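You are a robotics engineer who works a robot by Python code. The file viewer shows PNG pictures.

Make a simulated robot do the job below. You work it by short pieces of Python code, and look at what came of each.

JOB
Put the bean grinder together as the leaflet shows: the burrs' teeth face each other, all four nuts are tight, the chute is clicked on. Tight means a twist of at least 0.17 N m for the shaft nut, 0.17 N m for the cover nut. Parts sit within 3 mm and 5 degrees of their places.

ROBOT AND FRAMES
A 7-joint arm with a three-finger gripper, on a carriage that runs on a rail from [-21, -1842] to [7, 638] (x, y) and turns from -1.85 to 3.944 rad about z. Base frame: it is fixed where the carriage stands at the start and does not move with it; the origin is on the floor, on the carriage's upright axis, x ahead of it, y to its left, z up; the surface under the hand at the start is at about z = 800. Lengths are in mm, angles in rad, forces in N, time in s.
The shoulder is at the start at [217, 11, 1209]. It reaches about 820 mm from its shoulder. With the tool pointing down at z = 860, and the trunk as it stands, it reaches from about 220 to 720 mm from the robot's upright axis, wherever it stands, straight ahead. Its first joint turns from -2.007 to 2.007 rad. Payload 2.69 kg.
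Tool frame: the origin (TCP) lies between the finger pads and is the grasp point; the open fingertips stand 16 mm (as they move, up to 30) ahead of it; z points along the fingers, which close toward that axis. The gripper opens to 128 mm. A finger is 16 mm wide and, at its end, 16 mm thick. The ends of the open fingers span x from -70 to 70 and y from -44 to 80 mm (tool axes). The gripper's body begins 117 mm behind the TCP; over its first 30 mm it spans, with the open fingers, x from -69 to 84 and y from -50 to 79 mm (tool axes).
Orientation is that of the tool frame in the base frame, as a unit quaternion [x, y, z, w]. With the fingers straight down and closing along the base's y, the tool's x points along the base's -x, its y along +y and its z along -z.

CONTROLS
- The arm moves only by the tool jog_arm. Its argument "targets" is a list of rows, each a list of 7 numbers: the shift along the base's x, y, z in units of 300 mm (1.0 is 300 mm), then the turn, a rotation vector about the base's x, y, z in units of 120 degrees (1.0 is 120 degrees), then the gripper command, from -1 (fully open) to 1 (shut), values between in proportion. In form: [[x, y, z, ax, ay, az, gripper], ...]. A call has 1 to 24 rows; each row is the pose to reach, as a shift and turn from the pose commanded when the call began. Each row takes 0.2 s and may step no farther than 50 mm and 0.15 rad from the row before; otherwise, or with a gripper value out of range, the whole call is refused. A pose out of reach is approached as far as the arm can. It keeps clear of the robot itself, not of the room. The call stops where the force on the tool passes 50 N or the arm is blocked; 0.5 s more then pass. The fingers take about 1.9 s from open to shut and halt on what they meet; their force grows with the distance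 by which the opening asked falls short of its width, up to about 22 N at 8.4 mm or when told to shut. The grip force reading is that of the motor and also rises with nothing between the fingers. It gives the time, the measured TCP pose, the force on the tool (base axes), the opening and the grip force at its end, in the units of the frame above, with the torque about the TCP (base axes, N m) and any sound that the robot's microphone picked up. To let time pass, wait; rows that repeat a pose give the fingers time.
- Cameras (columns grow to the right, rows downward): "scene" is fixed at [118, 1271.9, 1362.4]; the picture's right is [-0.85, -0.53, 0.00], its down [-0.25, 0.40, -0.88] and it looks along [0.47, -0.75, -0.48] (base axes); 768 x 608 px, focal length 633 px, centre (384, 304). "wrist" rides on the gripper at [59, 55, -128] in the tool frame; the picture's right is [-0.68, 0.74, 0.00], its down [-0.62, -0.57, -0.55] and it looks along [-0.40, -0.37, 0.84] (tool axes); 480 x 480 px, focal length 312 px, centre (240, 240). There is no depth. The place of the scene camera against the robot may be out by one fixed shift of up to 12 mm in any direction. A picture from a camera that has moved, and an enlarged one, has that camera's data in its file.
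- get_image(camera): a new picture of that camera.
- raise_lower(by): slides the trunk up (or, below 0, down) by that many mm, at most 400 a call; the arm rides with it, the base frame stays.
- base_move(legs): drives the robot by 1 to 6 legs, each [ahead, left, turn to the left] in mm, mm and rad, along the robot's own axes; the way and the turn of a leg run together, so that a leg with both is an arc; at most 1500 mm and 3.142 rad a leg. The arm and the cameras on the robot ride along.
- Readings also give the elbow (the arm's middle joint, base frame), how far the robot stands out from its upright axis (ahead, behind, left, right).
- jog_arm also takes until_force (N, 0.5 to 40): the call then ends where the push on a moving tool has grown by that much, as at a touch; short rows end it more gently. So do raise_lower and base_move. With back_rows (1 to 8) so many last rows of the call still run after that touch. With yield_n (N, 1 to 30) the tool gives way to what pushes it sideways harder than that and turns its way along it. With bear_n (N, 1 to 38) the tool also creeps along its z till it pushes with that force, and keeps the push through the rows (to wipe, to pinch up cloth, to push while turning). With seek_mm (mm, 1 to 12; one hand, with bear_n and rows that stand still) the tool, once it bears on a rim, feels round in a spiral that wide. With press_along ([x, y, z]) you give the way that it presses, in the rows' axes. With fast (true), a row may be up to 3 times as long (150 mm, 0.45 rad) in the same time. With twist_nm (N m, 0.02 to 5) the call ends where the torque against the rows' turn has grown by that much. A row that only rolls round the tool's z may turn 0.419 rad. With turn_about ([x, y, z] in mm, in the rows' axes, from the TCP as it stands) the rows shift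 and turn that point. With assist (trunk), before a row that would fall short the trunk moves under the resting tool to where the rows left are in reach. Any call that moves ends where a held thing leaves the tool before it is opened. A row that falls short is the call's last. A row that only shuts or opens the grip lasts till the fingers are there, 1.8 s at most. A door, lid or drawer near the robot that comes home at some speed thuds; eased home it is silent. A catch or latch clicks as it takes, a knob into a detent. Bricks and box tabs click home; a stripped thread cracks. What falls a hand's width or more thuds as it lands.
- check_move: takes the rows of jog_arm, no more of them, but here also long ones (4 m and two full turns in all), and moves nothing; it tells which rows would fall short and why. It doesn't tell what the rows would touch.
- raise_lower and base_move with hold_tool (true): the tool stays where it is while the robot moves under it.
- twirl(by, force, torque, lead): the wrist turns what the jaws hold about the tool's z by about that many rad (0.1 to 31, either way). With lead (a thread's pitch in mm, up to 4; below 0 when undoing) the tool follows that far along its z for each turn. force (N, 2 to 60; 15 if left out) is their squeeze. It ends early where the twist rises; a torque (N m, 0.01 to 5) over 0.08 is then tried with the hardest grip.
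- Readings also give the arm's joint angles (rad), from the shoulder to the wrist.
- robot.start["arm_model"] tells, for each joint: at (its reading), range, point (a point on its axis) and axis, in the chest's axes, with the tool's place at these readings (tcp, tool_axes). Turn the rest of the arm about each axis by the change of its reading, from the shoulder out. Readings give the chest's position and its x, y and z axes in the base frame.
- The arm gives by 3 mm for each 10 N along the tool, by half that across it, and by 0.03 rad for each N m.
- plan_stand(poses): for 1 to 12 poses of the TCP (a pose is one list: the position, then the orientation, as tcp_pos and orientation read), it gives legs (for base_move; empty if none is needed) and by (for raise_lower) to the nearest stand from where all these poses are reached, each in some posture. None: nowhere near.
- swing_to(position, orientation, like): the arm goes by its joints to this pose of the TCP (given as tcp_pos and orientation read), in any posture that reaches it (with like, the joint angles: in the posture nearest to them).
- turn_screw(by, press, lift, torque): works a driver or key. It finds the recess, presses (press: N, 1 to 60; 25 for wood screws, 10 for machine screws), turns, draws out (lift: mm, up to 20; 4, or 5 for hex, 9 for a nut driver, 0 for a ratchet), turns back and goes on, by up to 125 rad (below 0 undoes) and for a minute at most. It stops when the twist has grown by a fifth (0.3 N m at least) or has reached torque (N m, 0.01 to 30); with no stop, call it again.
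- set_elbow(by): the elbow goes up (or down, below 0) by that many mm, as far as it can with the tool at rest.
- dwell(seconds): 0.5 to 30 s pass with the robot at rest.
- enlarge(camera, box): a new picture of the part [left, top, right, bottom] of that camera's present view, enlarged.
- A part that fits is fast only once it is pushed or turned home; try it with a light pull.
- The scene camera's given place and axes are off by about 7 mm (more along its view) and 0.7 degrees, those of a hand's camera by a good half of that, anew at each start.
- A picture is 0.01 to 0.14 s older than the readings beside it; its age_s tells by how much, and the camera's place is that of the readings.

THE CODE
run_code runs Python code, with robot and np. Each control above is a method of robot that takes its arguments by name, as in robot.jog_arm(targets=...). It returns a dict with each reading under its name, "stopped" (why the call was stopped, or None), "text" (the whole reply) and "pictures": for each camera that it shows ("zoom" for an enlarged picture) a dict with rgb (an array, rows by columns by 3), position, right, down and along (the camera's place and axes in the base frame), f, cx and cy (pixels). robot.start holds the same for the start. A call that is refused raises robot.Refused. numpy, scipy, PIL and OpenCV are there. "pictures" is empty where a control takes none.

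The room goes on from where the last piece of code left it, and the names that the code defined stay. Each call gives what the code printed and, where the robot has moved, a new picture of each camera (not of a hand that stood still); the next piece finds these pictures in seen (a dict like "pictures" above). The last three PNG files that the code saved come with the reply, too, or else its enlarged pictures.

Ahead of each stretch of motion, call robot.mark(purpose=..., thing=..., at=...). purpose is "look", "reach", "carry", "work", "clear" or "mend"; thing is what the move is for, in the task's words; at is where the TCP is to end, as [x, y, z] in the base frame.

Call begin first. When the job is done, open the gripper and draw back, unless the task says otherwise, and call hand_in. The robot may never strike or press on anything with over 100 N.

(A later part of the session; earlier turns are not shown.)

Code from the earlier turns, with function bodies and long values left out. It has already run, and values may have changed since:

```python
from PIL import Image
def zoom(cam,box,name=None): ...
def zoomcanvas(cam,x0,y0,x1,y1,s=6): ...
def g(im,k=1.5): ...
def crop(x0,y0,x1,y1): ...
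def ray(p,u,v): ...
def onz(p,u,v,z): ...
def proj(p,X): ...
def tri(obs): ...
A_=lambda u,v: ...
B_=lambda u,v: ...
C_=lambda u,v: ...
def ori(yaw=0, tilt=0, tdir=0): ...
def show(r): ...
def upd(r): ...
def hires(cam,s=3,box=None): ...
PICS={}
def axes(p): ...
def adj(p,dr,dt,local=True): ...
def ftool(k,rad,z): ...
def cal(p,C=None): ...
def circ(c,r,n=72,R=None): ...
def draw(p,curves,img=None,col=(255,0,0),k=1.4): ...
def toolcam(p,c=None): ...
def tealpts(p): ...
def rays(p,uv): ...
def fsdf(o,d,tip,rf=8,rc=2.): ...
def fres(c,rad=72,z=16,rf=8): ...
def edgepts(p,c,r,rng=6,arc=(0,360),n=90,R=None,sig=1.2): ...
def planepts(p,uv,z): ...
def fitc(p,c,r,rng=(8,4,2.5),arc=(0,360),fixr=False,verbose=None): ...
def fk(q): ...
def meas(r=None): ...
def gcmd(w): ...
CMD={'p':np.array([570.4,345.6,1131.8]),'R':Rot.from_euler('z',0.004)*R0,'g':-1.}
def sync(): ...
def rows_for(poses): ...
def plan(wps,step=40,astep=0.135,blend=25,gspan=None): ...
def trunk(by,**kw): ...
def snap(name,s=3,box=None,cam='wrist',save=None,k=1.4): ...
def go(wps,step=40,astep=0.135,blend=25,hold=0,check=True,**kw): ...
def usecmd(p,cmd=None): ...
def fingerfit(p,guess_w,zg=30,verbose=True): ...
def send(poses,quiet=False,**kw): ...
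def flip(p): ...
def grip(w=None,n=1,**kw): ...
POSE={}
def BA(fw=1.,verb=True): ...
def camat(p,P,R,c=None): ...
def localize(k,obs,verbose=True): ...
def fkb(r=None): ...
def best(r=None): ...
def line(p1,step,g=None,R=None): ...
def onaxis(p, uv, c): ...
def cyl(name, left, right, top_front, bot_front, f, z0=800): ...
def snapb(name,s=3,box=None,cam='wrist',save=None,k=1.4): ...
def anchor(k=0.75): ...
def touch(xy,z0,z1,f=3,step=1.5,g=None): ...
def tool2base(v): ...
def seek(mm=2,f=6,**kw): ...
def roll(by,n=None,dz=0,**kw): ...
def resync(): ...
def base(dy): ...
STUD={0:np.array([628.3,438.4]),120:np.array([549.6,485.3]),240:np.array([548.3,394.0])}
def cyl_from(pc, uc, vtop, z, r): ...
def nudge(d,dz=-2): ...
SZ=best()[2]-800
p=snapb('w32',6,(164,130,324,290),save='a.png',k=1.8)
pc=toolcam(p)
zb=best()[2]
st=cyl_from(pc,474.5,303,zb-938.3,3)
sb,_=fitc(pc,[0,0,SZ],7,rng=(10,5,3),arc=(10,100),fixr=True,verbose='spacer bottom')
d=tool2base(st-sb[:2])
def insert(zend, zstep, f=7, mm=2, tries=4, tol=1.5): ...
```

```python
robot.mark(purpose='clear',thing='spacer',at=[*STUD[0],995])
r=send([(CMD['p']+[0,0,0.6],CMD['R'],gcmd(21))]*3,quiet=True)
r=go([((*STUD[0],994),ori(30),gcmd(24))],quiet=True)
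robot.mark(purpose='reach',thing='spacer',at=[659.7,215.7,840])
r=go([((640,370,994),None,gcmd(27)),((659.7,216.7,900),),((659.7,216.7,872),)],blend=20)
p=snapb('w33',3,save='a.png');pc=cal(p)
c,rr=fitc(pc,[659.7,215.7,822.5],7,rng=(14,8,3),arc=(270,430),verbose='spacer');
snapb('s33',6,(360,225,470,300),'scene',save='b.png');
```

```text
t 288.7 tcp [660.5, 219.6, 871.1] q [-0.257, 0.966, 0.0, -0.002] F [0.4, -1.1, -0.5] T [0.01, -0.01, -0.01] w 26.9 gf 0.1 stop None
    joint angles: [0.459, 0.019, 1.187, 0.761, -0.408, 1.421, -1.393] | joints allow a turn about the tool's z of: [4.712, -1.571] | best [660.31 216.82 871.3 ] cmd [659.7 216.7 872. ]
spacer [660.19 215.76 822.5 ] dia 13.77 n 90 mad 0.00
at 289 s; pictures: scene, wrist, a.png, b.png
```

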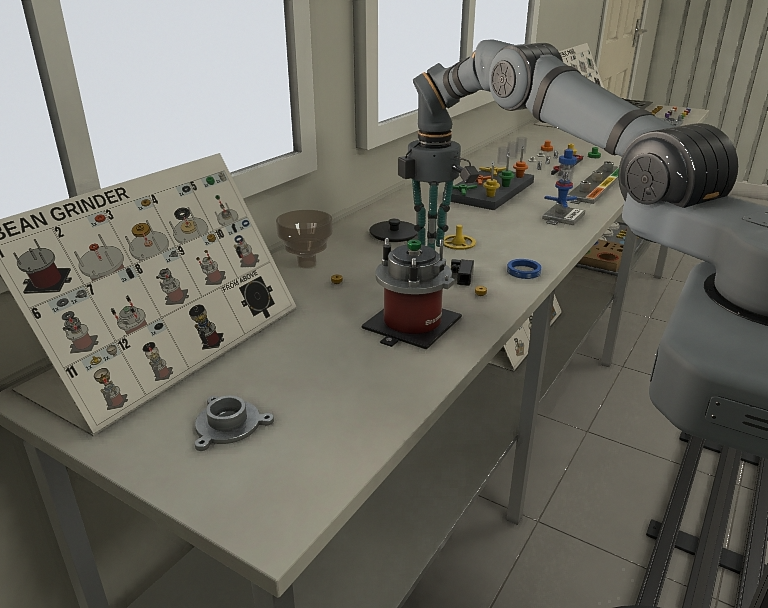

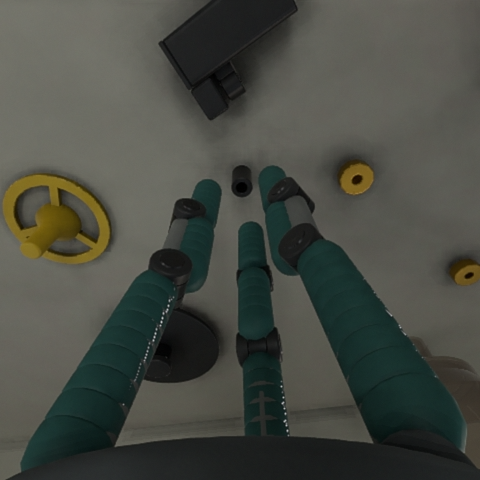

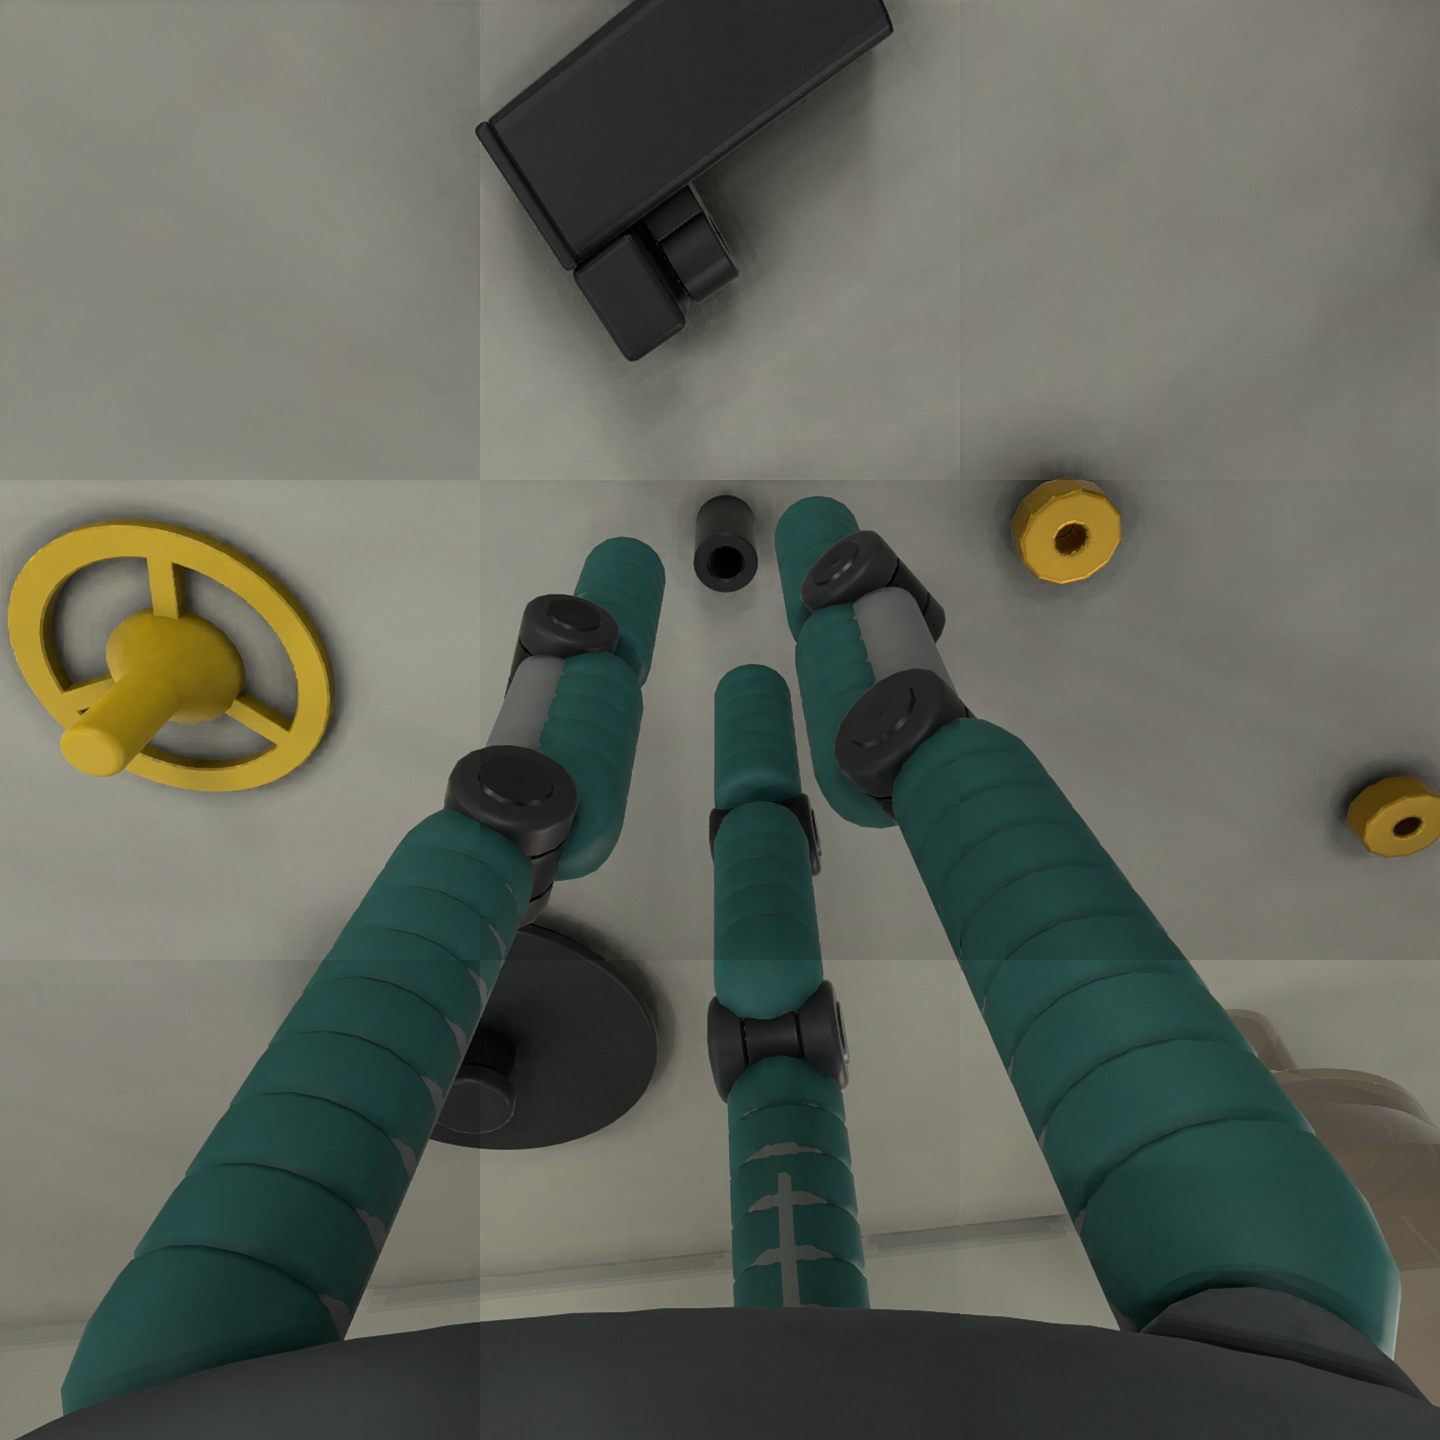

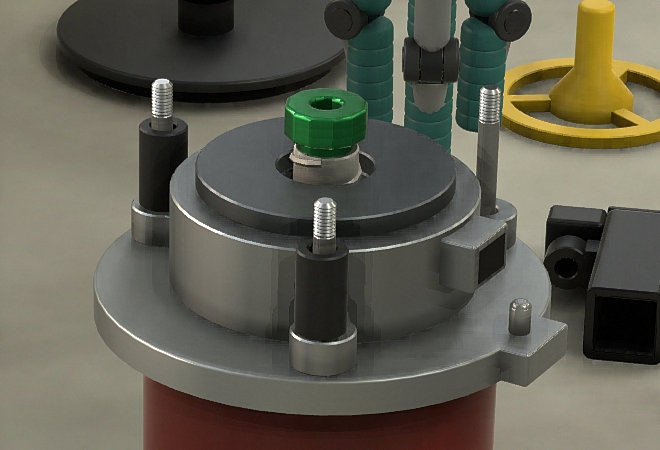

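```python
snapb('ch2',6,(150,0,310,160))
r=go([((659.8,216.0,840),None,gcmd(25))],step=14)
r=grip();SZ=best()[2]-800
robot.mark(purpose='carry',thing='spacer',at=[*STUD[240],958])
r=go([((659.8,216,890),),((590,325,1006),),((*STUD[240],1008),),((*STUD[240],1003),)],step=35,blend=25,quiet=True)
r=go([((*STUD[240],993),)],step=6)
p=snapb('w34',6,(164,130,324,290),save='a.png',k=1.8);snapb('s34',6,(360,205,470,300),'scene',save='b.png');
```

```text
t 289.7 tcp [659.1, 218.8, 840.3] q [-0.257, 0.966, 0.0, -0.004] F [-1.1, -0.2, 0.1] T [0.03, 0.01, 0.0] w 25.1 gf 0.0 stop None
    joint angles: [0.454, 0.024, 1.248, 0.768, -0.377, 1.335, -1.363] | joints allow a turn about the tool's z of: [4.538, -1.571] | best [659.89 216.76 839.54] cmd [659.8 216.  840. ]
t 290.5 tcp [659.1, 218.9, 840.5] q [-0.257, 0.966, 0.0, -0.004] F [0.1, 0.0, -0.3] T [-0.01, -0.01, -0.02] w 13.7 gf 22.2 stop None
    mean force: [-0.09, 0.01, -0.08] | joint angles: [0.454, 0.024, 1.246, 0.77, -0.377, 1.333, -1.361] | joints allow a turn about the tool's z of: [4.538, -1.571] | best [660.   216.66 839.92] cmd [659.8 216.  840. ]
t 293.9 tcp [548.2, 396.8, 990.6] q [-0.257, 0.966, 0.0, -0.004] F [-0.4, -0.5, 1.0] T [-0.01, -0.04, 0.01] w 13.7 gf 21.7 stop None
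    joint angles: [0.262, -0.014, 0.368, 1.852, -0.293, 1.086, -1.052] | joints allow a turn about the tool's z of: [4.363, -2.094] | best [549.2  394.4  991.33] cmd [548.3 394.  993. ]
at 294 s; pictures: scene, wrist, a.png, b.png
```

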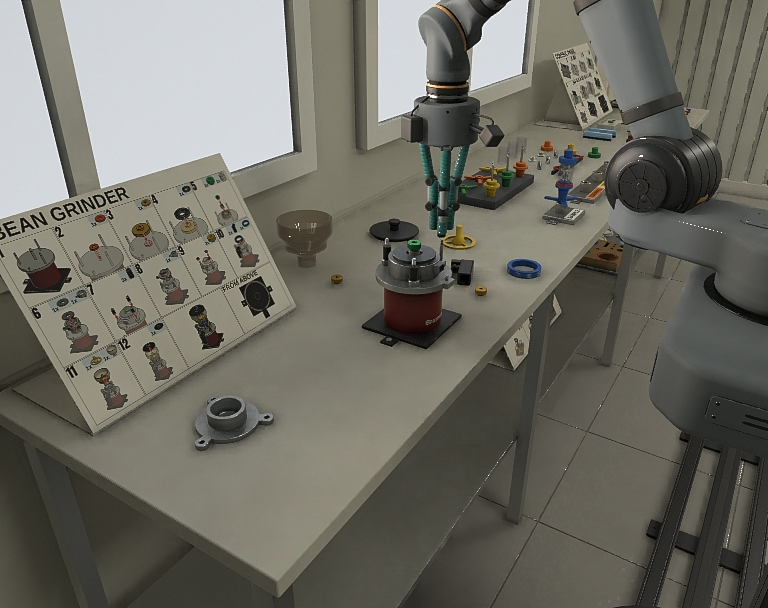

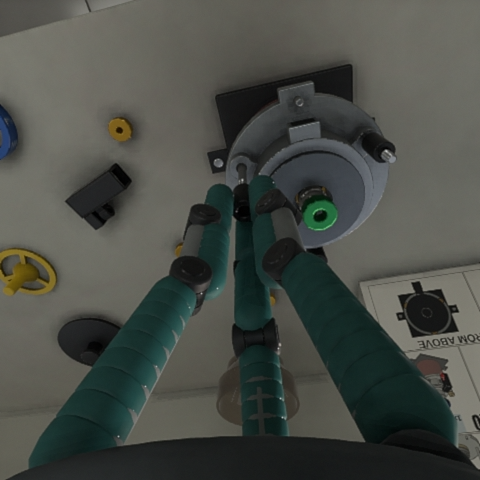

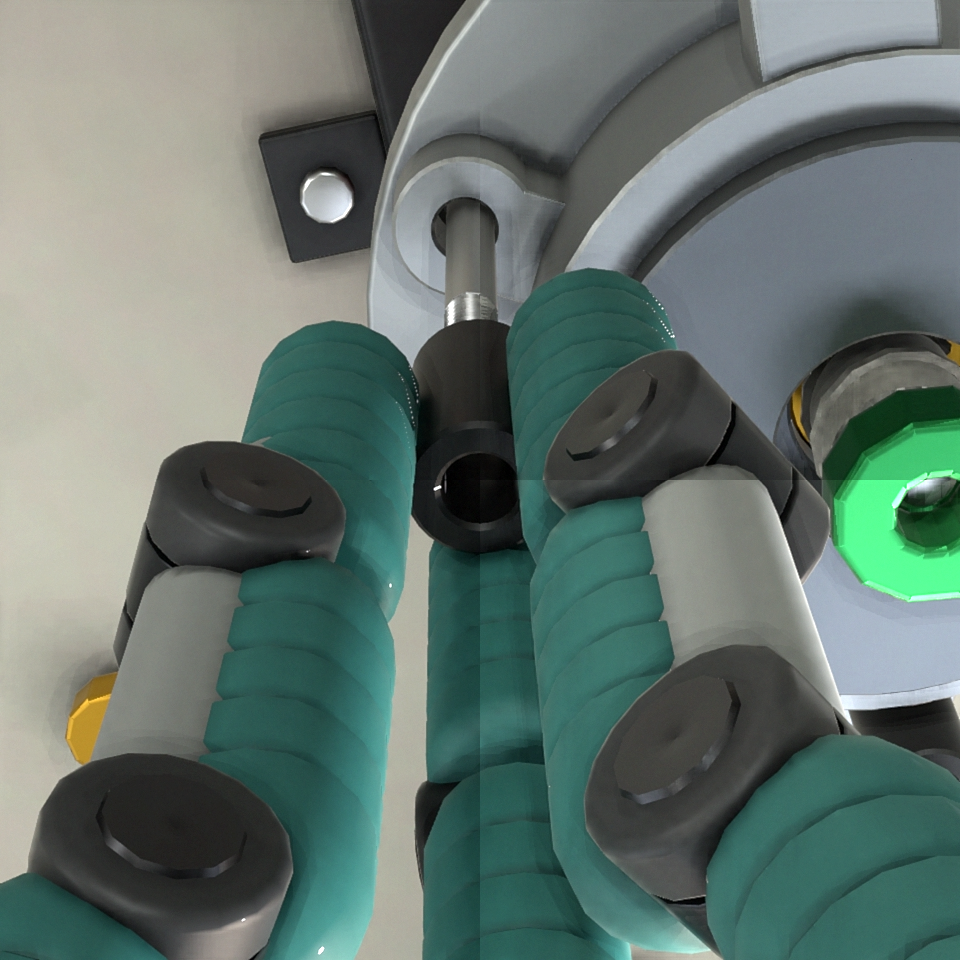

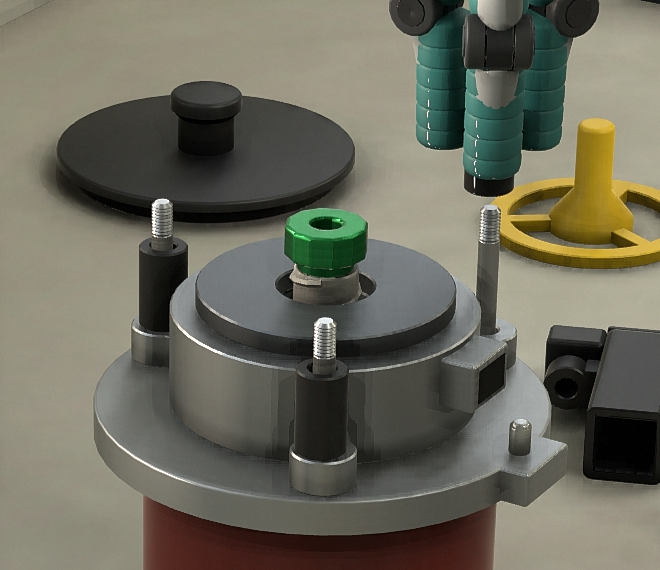

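```python
pc=toolcam(p);zb=best()[2]
st=cyl_from(pc,471,292,zb-938.3,3);print('stud',st)
sb,_=fitc(pc,[0,0,SZ],7,rng=(10,5,3),arc=(10,100),fixr=True,verbose='spacer bottom')
d=tool2base(st-sb[:2]);print(d,STUD[240]-best()[:2])
nudge(d*[0.8,1,1],-2)
robot.mark(purpose='work',thing='spacer',at=[*STUD[240],958])
r=insert(958.5,938.3+SZ)
snapb('s34',6,(360,205,470,300),'scene',save='b.png');
```

```text
stud [1.21 0.24]
spacer bottom [-0.37 -0.23 39.92] dia 14.00 n 62 mad 0.03
[-1.61 -0.38 -0.  ] [-0.9 -0.4]
nudge wanted [-1.29 -0.38] got [-1.19 -1.24 -1.2 ]
t 296.4 tcp [547.2, 398.1, 976.2] q [-0.257, 0.966, 0.001, -0.003] F [-0.4, -1.1, 0.6] T [-0.05, -0.02, 0.0] w 13.7 gf 22.1 stop stopped in row 7: the force on the tool changed by as much as was asked; the commanded pose now lies on the row's line, as far along as the tool got
    joint angles: [0.26, -0.01, 0.389, 1.89, -0.271, 1.011, -1.03] | joints allow a turn about the tool's z of: [4.363, -2.094] | best [548.23 394.84 976.72] cmd [547.01 393.62 976.72]
t 297.5 tcp [547.0, 397.8, 975.8] q [-0.256, 0.967, -0.001, 0.001] F [1.2, -0.6, -0.6] T [-0.01, -0.05, -0.01] w 13.7 gf 21.7 stop stopped in row 3: the force on the tool changed by as much as was asked; the commanded pose now lies on the row's line, as far along as the tool got
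    joint angles: [0.26, -0.009, 0.384, 1.902, -0.265, 0.995, -1.026] | joints allow a turn about the tool's z of: [4.363, -2.094] | best [547.93 394.69 976.1 ] cmd [547.01 393.62 976.1 ]
t 317.5 tcp [547.4, 396.5, 958.4] q [-0.26, 0.966, -0.002, 0.004] F [3.8, -2.7, -2.0] T [-0.08, -0.13, -0.05] w 13.7 gf 21.5 stop None
    mean force: [0.51, -0.12, 4.13] | joint angles: [0.262, -0.01, 0.414, 1.946, -0.234, 0.901, -1.009] | joints allow a turn about the tool's z of: [4.363, -2.094] | the tool went since the first touch: [0.0, 0.6, 1.7] | best [547.77 394.01 958.02] cmd [547.77 394.01 958.02]
at 317 s; pictures: scene, wrist, b.png
```

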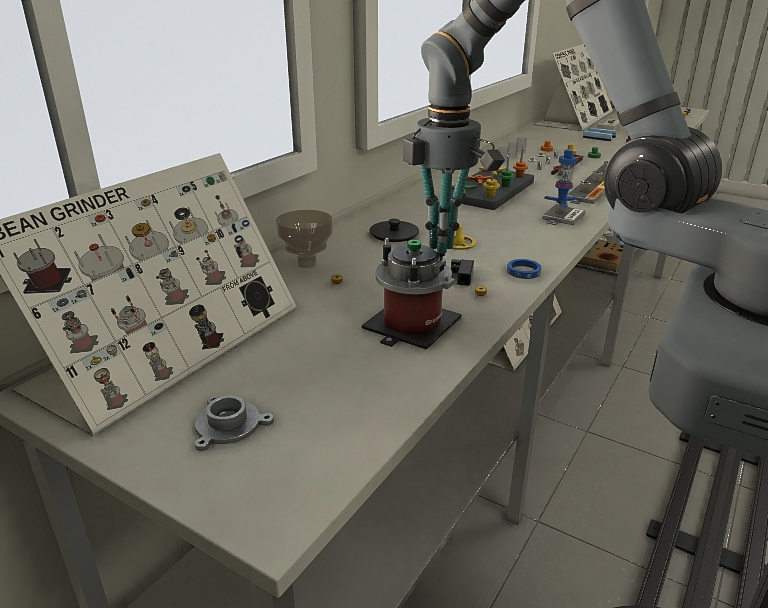

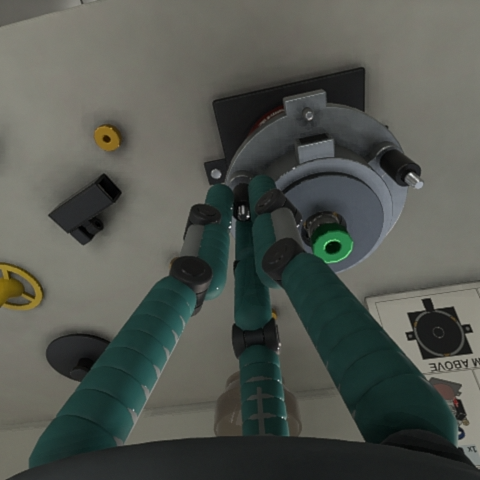

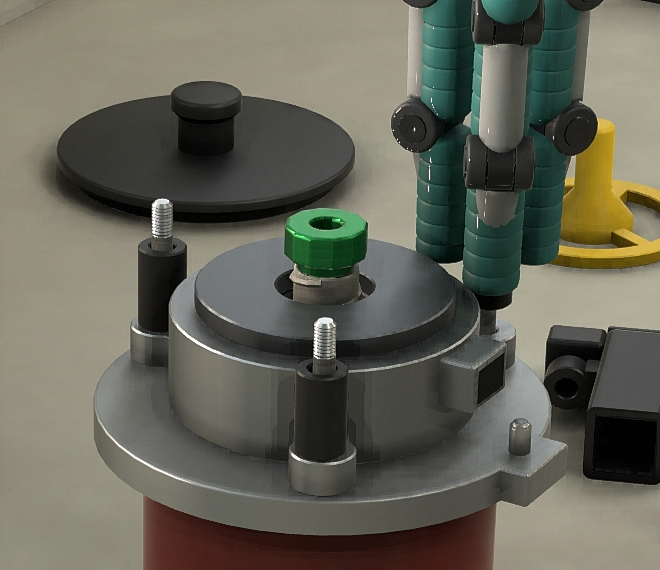

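```python
robot.mark(purpose='clear',thing='spacer',at=[*STUD[240],997])
r=send([(CMD['p']+[0,0,0.2],CMD['R'],gcmd(21))]*3,quiet=True)
r=go([((*STUD[240],1000),ori(30),gcmd(24))],quiet=True)
robot.mark(purpose='reach',thing='cover',at=[652.3,811,841])
r=go([((600,590,1002),ori(-15),gcmd(50)),((652.3,811,915),ori(-52.8),gcmd(66)),((652.3,811,876),)],blend=25)
p=snapb('w35',3,save='a.png');pc=cal(p)
snapb('s35',6,(360,225,470,300),'scene',save='b.png');
```

```text
t 323.3 tcp [653.1, 816.3, 874.2] q [0.443, 0.897, 0.003, 0.001] F [-0.6, 0.5, 0.6] T [0.0, -0.03, 0.02] w 68.2 gf 0.0 stop None
    joint angles: [-0.473, 0.016, 1.121, 0.892, -0.365, 1.323, 1.011] | joints allow a turn about the tool's z of: [2.269, -4.014] | best [653.13 813.92 874.59] cmd [652.3 811.  876. ]
at 323 s; pictures: scene, wrist, a.png, b.png
```

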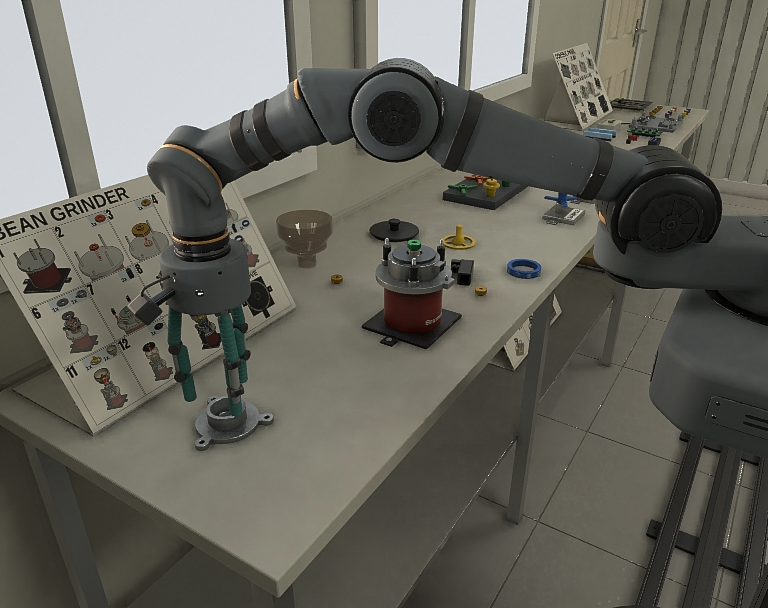

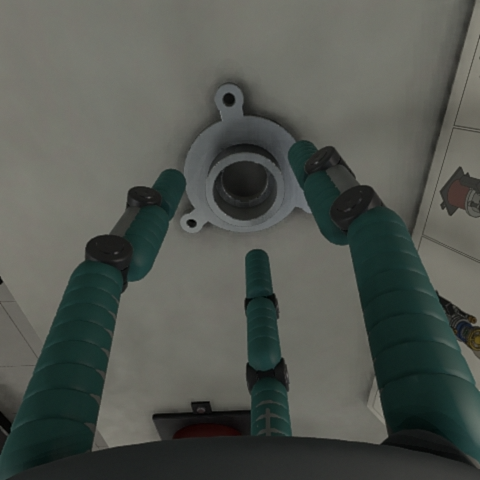

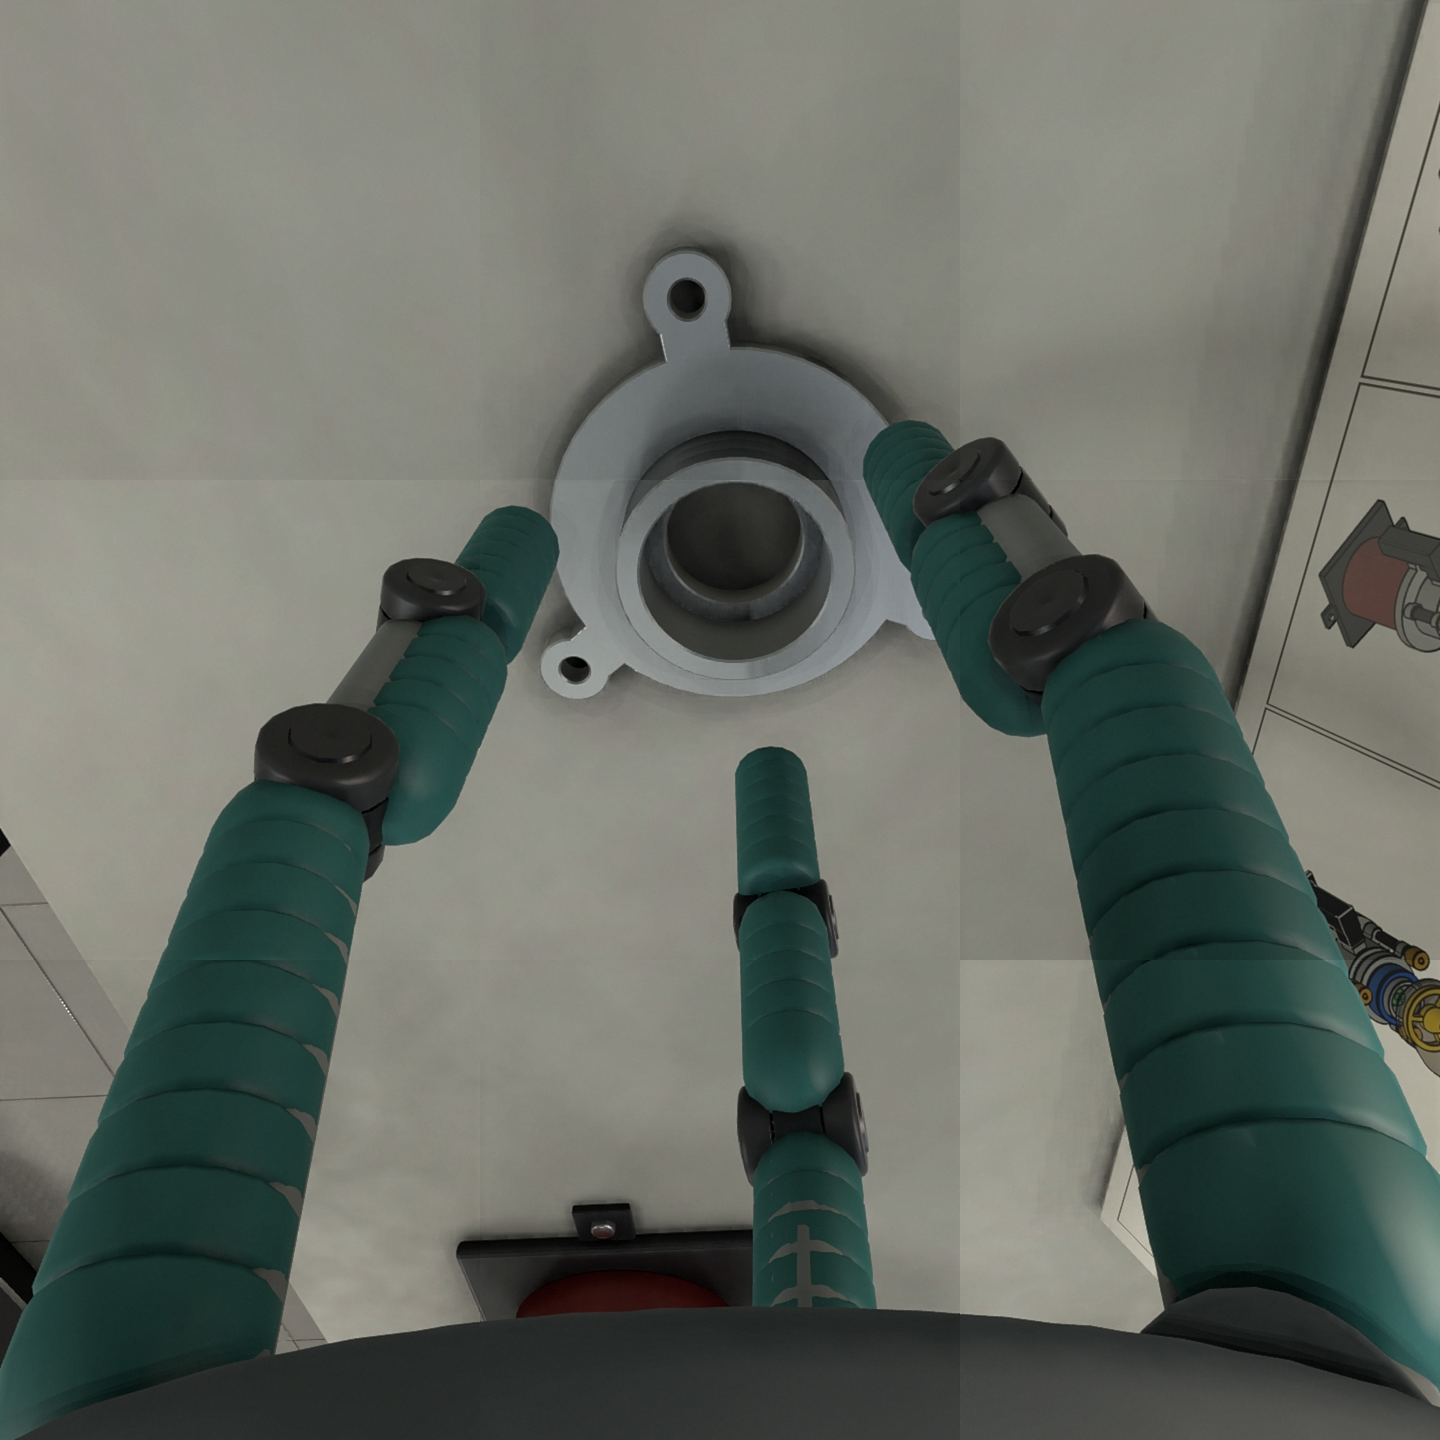

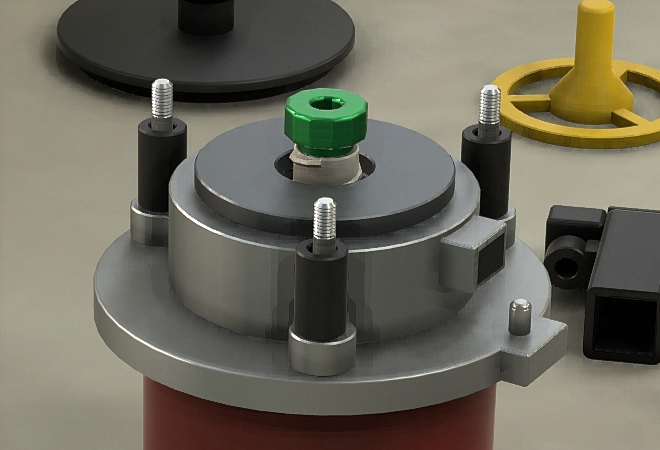

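```python
for z in (806,807,808):
    L=planepts(pc,np.array([[686,299.],[574,669]]),z);d=L[1]-L[0];n=np.array([-d[1],d[0],0])/np.linalg.norm(d);cc=L.mean(0)+n*np.linalg.norm(d)/2/np.sqrt(3)
    print(z,np.linalg.norm(d),cc,np.degrees(np.arctan2(*(L[0]-cc)[1::-1])))
fitc(pc,[652.3,811,807],42,rng=(12,6,3),verbose='plate')
for z in (824,826,828):
    c,_=fitc(pc,[652.3,811,z],20,rng=(14,6,3),verbose='neck in');fitc(pc,c,24.5,rng=(6,3),verbose='neck out')
```

```text
806 91.95966627913346 [653.85 810.82 806.  ] 95.87177032640555
807 91.51320355520534 [653.87 811.23 807.  ] 95.87177032640562
808 91.06674083127726 [653.89 811.64 808.  ] 95.87177032640557
plate [654.11 811.24 807.  ] dia 85.36 n 68 mad 0.07
neck in [653.98 809.95 824.  ] dia 42.02 n 86 mad 0.07
neck out [654.01 810.02 824.  ] dia 51.91 n 61 mad 0.16
neck in [654.02 810.87 826.  ] dia 41.57 n 86 mad 0.08
neck out [654.19 810.95 826.  ] dia 51.60 n 77 mad 0.15
neck in [654.06 811.78 828.  ] dia 41.12 n 86 mad 0.08
neck out [654.21 811.92 828.  ] dia 51.04 n 88 mad 0.10
at 323 s; pictures: none, as the robot has not moved
```

```python
r=go([((653.4,809.6,841),None,gcmd(62))],step=14)
r=grip();VZ=best()[2]-800
robot.mark(purpose='carry',thing='cover',at=[575.5,439.3,974])
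r=go([((653.4,809.6,900),),((600,570,1015),ori(-35)),((575.5,439.3,1015),ori(-29.6)),((575.5,439.3,1005),)],step=35,blend=25,quiet=True)
r=go([((575.5,439.3,994),)],step=6)
p=snapb('w36',3);Image.fromarray(g(p['rgb'])[100:900,300:1100]).save('a.png');snapb('s36',6,(360,205,470,300),'scene',save='b.png');print(VZ)
```

```text
t 324.9 tcp [652.6, 813.0, 841.0] q [0.443, 0.897, 0.004, -0.001] F [-0.6, 0.4, 0.3] T [0.01, -0.01, 0.01] w 61.4 gf 0.1 stop None
    joint angles: [-0.473, 0.023, 1.178, 0.916, -0.332, 1.225, 1.037] | joints allow a turn about the tool's z of: [2.094, -4.014] | best [652.99 810.24 841.06] cmd [653.4 809.6 841. ]
t 325.9 tcp [652.8, 813.1, 841.1] q [0.442, 0.897, 0.005, -0.001] F [-0.8, 0.5, 0.5] T [0.01, -0.03, 0.0] w 51.2 gf 22.2 stop None
    mean force: [-0.19, 0.18, 0.17] | joint angles: [-0.473, 0.023, 1.178, 0.916, -0.33, 1.225, 1.035] | joints allow a turn about the tool's z of: [2.094, -4.014] | best [652.94 810.51 841.11] cmd [653.4 809.6 841. ]
t 330.2 tcp [574.4, 441.1, 993.5] q [0.253, 0.967, 0.005, 0.0] F [0.0, 0.0, -1.9] T [-0.04, -0.02, 0.02] w 51.2 gf 21.7 stop None
    joint angles: [0.056, 0.152, 0.412, 1.773, -0.29, 1.122, -0.002] | joints allow a turn about the tool's z of: [3.316, -3.142] | best [574.56 439.11 993.31] cmd [575.5 439.3 994. ]
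41.107995611187334
at 330 s; pictures: scene, wrist, a.png, b.png
```

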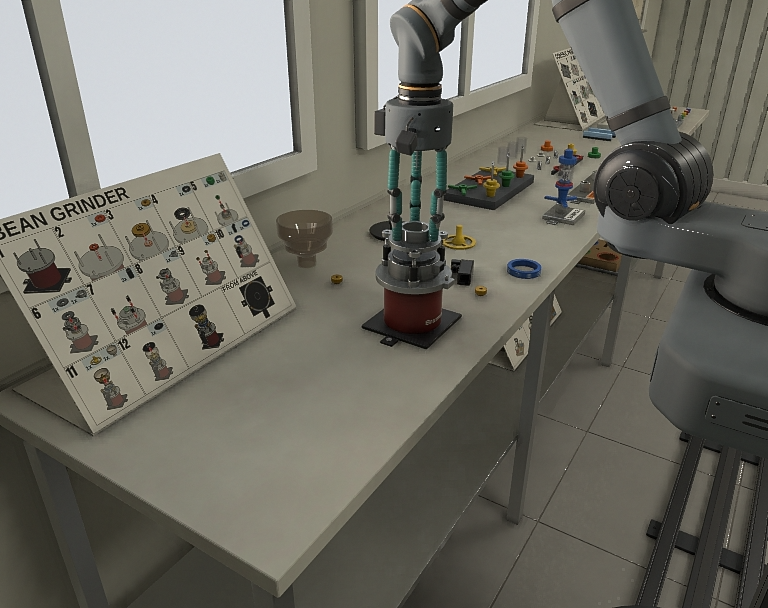

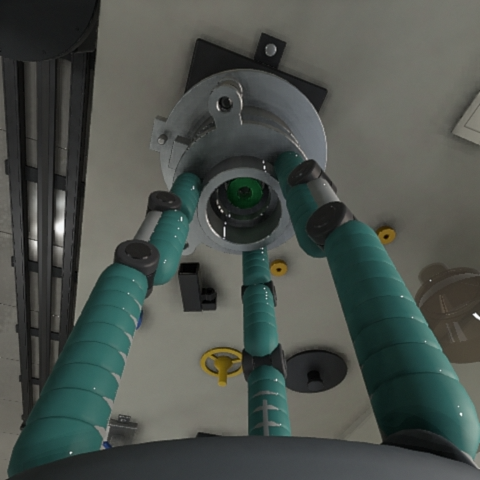

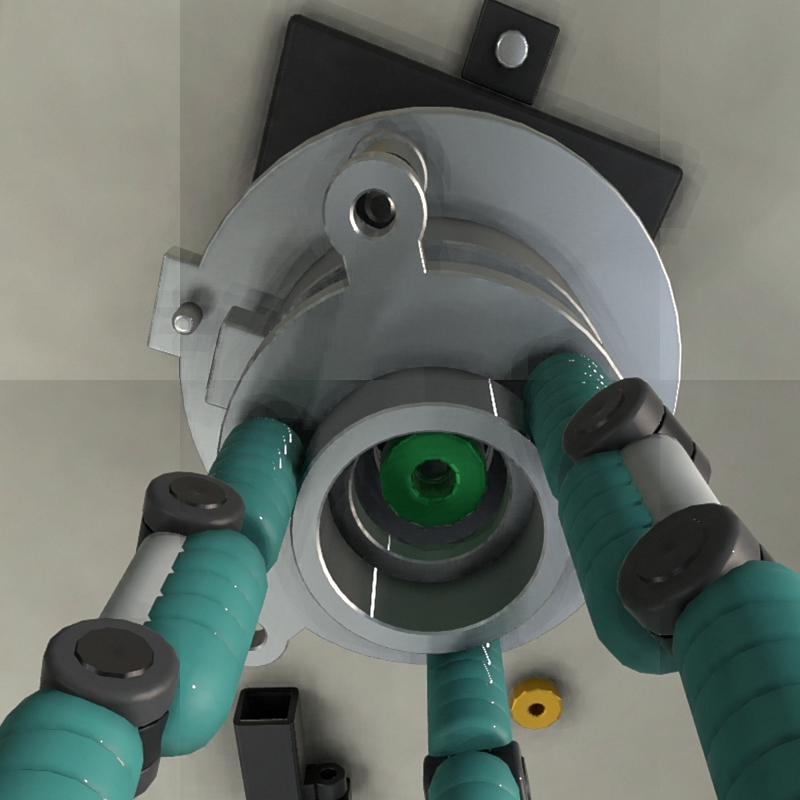

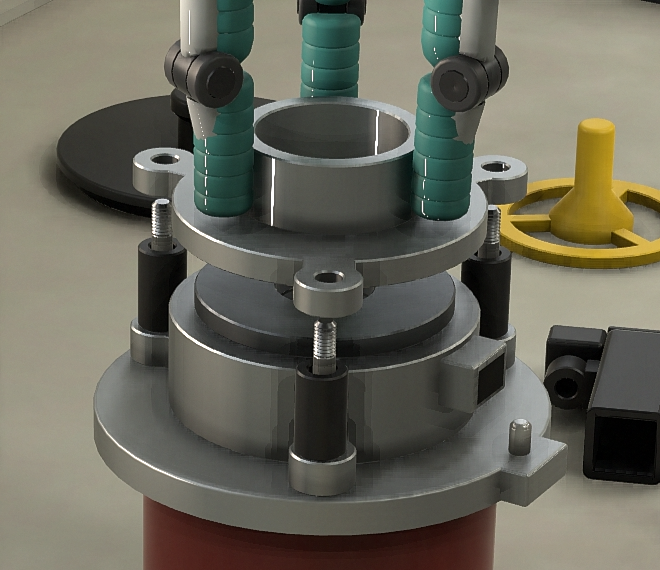

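```python
o=[('screw',812,148),('pin',483,424),('nut3',837,809)]
localize('w36',o)
pw=camat(p,*POSE['w36']);zb=POSE['w36'][0][2]
c,_=fitc(pw,[575,439,zb-VZ+26.5],20.7,rng=(10,5,3),verbose='inner');fitc(pw,c,25.7,rng=(6,3),verbose='outer')
h,_=fitc(pw,planepts(pw,np.array([[674,312.]]),zb-VZ+6.7)[0],3.8,rng=(6,3),verbose='lug hole');fitc(pw,h,9,rng=(6,3),arc=(40,200),verbose='lug outer')
print('lug angle',np.degrees(np.arctan2(*(h-c)[1::-1])),np.hypot(*(h-c)[:2]))
fitc(pw,[575,440,950.5],4.4,rng=(10,5,3),verbose='nut hole')
ps=cal(PICS['s36'])
for (uh,vh),(us,vs) in [((165,159),(162,202)),((329,277),(325,321)),((495,166),(490,208))]:
    print(onz(ps,uh,vh,zb-VZ+6.7)-onz(ps,us,vs,946.6))
```

```text
w36 [-0.46  0.05 -2.79 -0.06  0.41 -0.09] tip [574.56 439.83 963.22] [-0.01  0.01  0.08 -0.08 -0.08  0.05]
inner [574.52 439.77 978.62] dia 41.41 n 88 mad 0.05
outer [574.76 439.82 978.62] dia 51.66 n 75 mad 0.11
lug hole [548.72 485.89 958.82] dia 7.05 n 80 mad 0.10
lug outer [548.8  485.96 958.82] dia 16.83 n 86 mad 0.02
lug angle 119.21916218685678 52.84062885065622
nut hole [575.69 438.89 950.5 ] dia 9.22 n 90 mad 0.11
[ 0.13 -1.7  12.22]
[-0.39 -0.8  12.22]
[-0.39 -1.05 12.22]
at 330 s; pictures: none, as the robot has not moved
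```

```python
r=send(line(CMD['p']+[0.6,-0.1,-3],6),quiet=True);print(best())
robot.mark(purpose='work',thing='cover',at=[575.5,439.3,975])
r=send(line([*CMD['p'][:2],970],3),until_force=7)
snapb('s36',6,(360,205,470,300),'scene',save='b.png');
```

```text
[574.89 439.42 990.48]
t 332.6 tcp [574.8, 443.1, 978.8] q [0.253, 0.967, 0.004, 0.001] F [0.1, -2.8, 0.5] T [-0.23, 0.03, -0.03] w 51.2 gf 21.0 stop stopped in row 7: the force on the tool changed by as much as was asked; the commanded pose now lies on the row's line, as far along as the tool got
    joint angles: [0.049, 0.157, 0.436, 1.798, -0.274, 1.059, 0.021] | joints allow a turn about the tool's z of: [3.142, -3.142] | best [575.45 440.32 979.05] cmd [576.1  439.2  979.05]
at 333 s; pictures: scene, wrist, b.png
```

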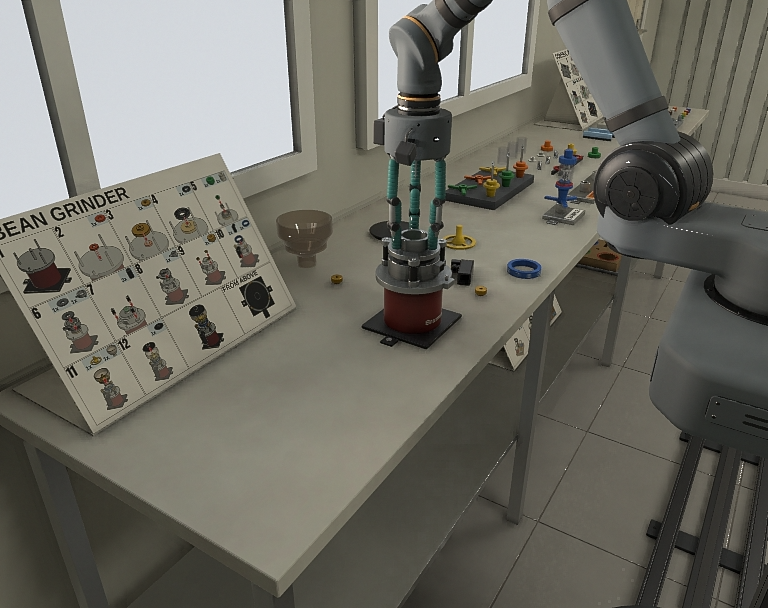

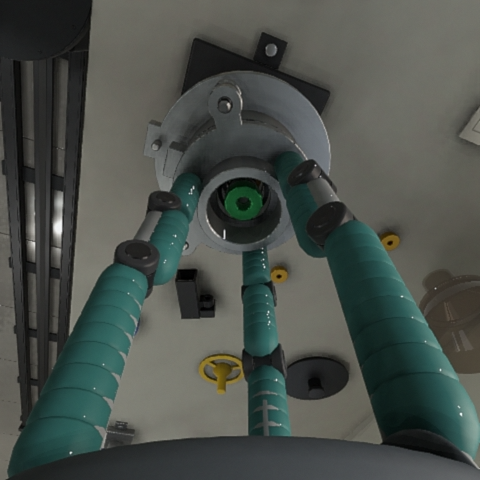

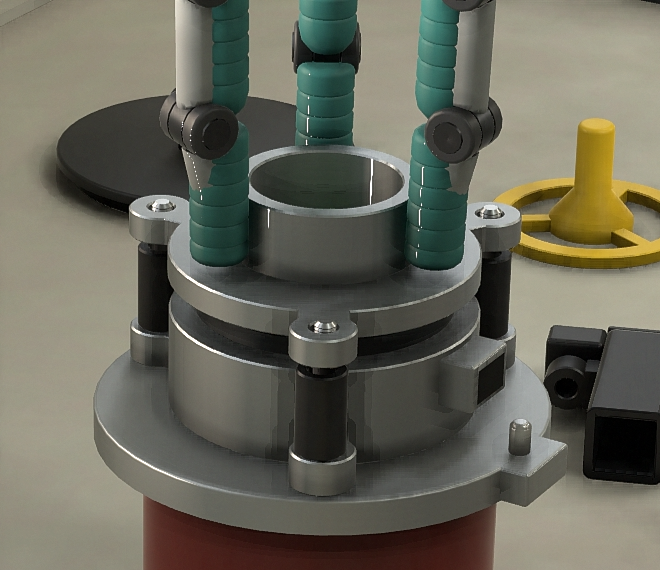

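```python
r=seek(1.5,6)
snapb('s36',6,(360,205,470,300),'scene',save='b.png');
```

```text
t 346.6 tcp [574.6, 439.0, 974.8] q [0.239, 0.971, 0.008, -0.005] F [-2.0, -0.9, -0.4] T [-0.01, -0.06, 0.15] w 51.2 gf 21.5 stop stopped in row 2: it sank and bears again, or is held from two sides; the commanded pose is now the measured one
    mean force: [2.01, -0.69, 4.22] | joint angles: [0.063, 0.148, 0.457, 1.782, -0.264, 1.068, -0.023] | joints allow a turn about the tool's z of: [3.316, -3.142] | the tool went since the first touch: [1.0, -1.0, -4.2] | best [575.73 437.74 975.06] cmd [575.73 437.74 975.06]
at 347 s; pictures: scene, wrist, b.png
```

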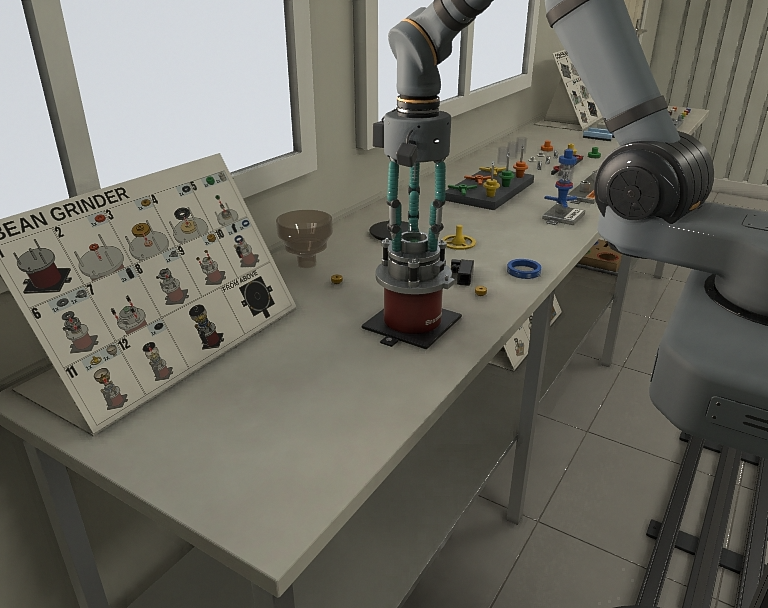

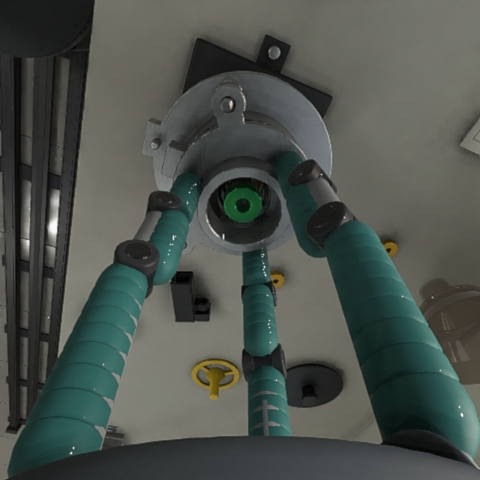

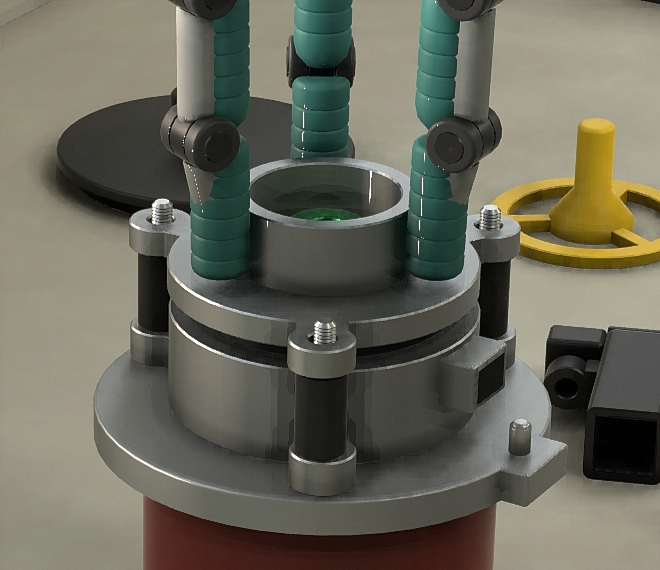

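```python
for k,uv in [('s20',(266,192)),('s36',(324,222))]:print(k,onaxis(cal(PICS[k]),uv,[575,439.5]))
robot.mark(purpose='clear',thing='cover',at=[575.5,439,1010])
r=send([(CMD['p']+[0,0,0.5],CMD['R'],gcmd(61))]*2,quiet=True)
r=go([((575.6,438.5,1012),ori(-25),gcmd(60))],quiet=True)
robot.mark(purpose='reach',thing='cover nut',at=[518.8,277,832])
r=base(-138)
p=snapb('w37',3,save='c.png')
r=go([((535,285,990),ori(60),gcmd(44)),((518.8,277,900),ori(155),gcmd(34)),((518.8,277,862),)],blend=25,astep=0.14)
p=snapb('w38',3,save='a.png');pc=cal(p)
c,rr=fitc(pc,[518.8,277,812.5],10.6,rng=(20,8,3),verbose='nut rim');fitc(pc,c,3.5,rng=(6,3),verbose='nut hole');
snapb('s38',6,(360,215,470,300),'scene',save='b.png');
```

```text
s20 [575.45 439.75 961.28]
s36 [575.74 439.91 952.53]
t 349.9 tcp [576.2, 304.2, 1013.2] q [0.214, 0.977, 0.0, 0.0] F [0.5, -0.4, -0.3] T [-0.03, 0.01, 0.02] w 60.6 gf 0.0 stop None
[4.8, 375.8, 1129.4] [ 576.68  302.03 1012.41] [ 575.4  298.2 1011.7]
t 356.2 tcp [519.1, 282.5, 860.7] q [0.977, -0.215, 0.0, 0.0] F [0.0, -0.1, 0.0] T [0.05, 0.01, -0.01] w 34.4 gf 0.1 stop None
    joint angles: [0.543, -0.482, 0.623, 2.121, -0.119, 0.461, -2.869] | joints allow a turn about the tool's z of: [6.283, -0.175] | best [519.66 280.47 860.86] cmd [518.8 277.  862. ]
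nut rim [519.93 275.62 812.5 ] dia 21.99 n 87 mad 0.15
nut hole [519.92 275.71 812.5 ] dia 6.81 n 90 mad 0.08
at 356 s; pictures: scene, wrist, c.png, a.png, b.png
```

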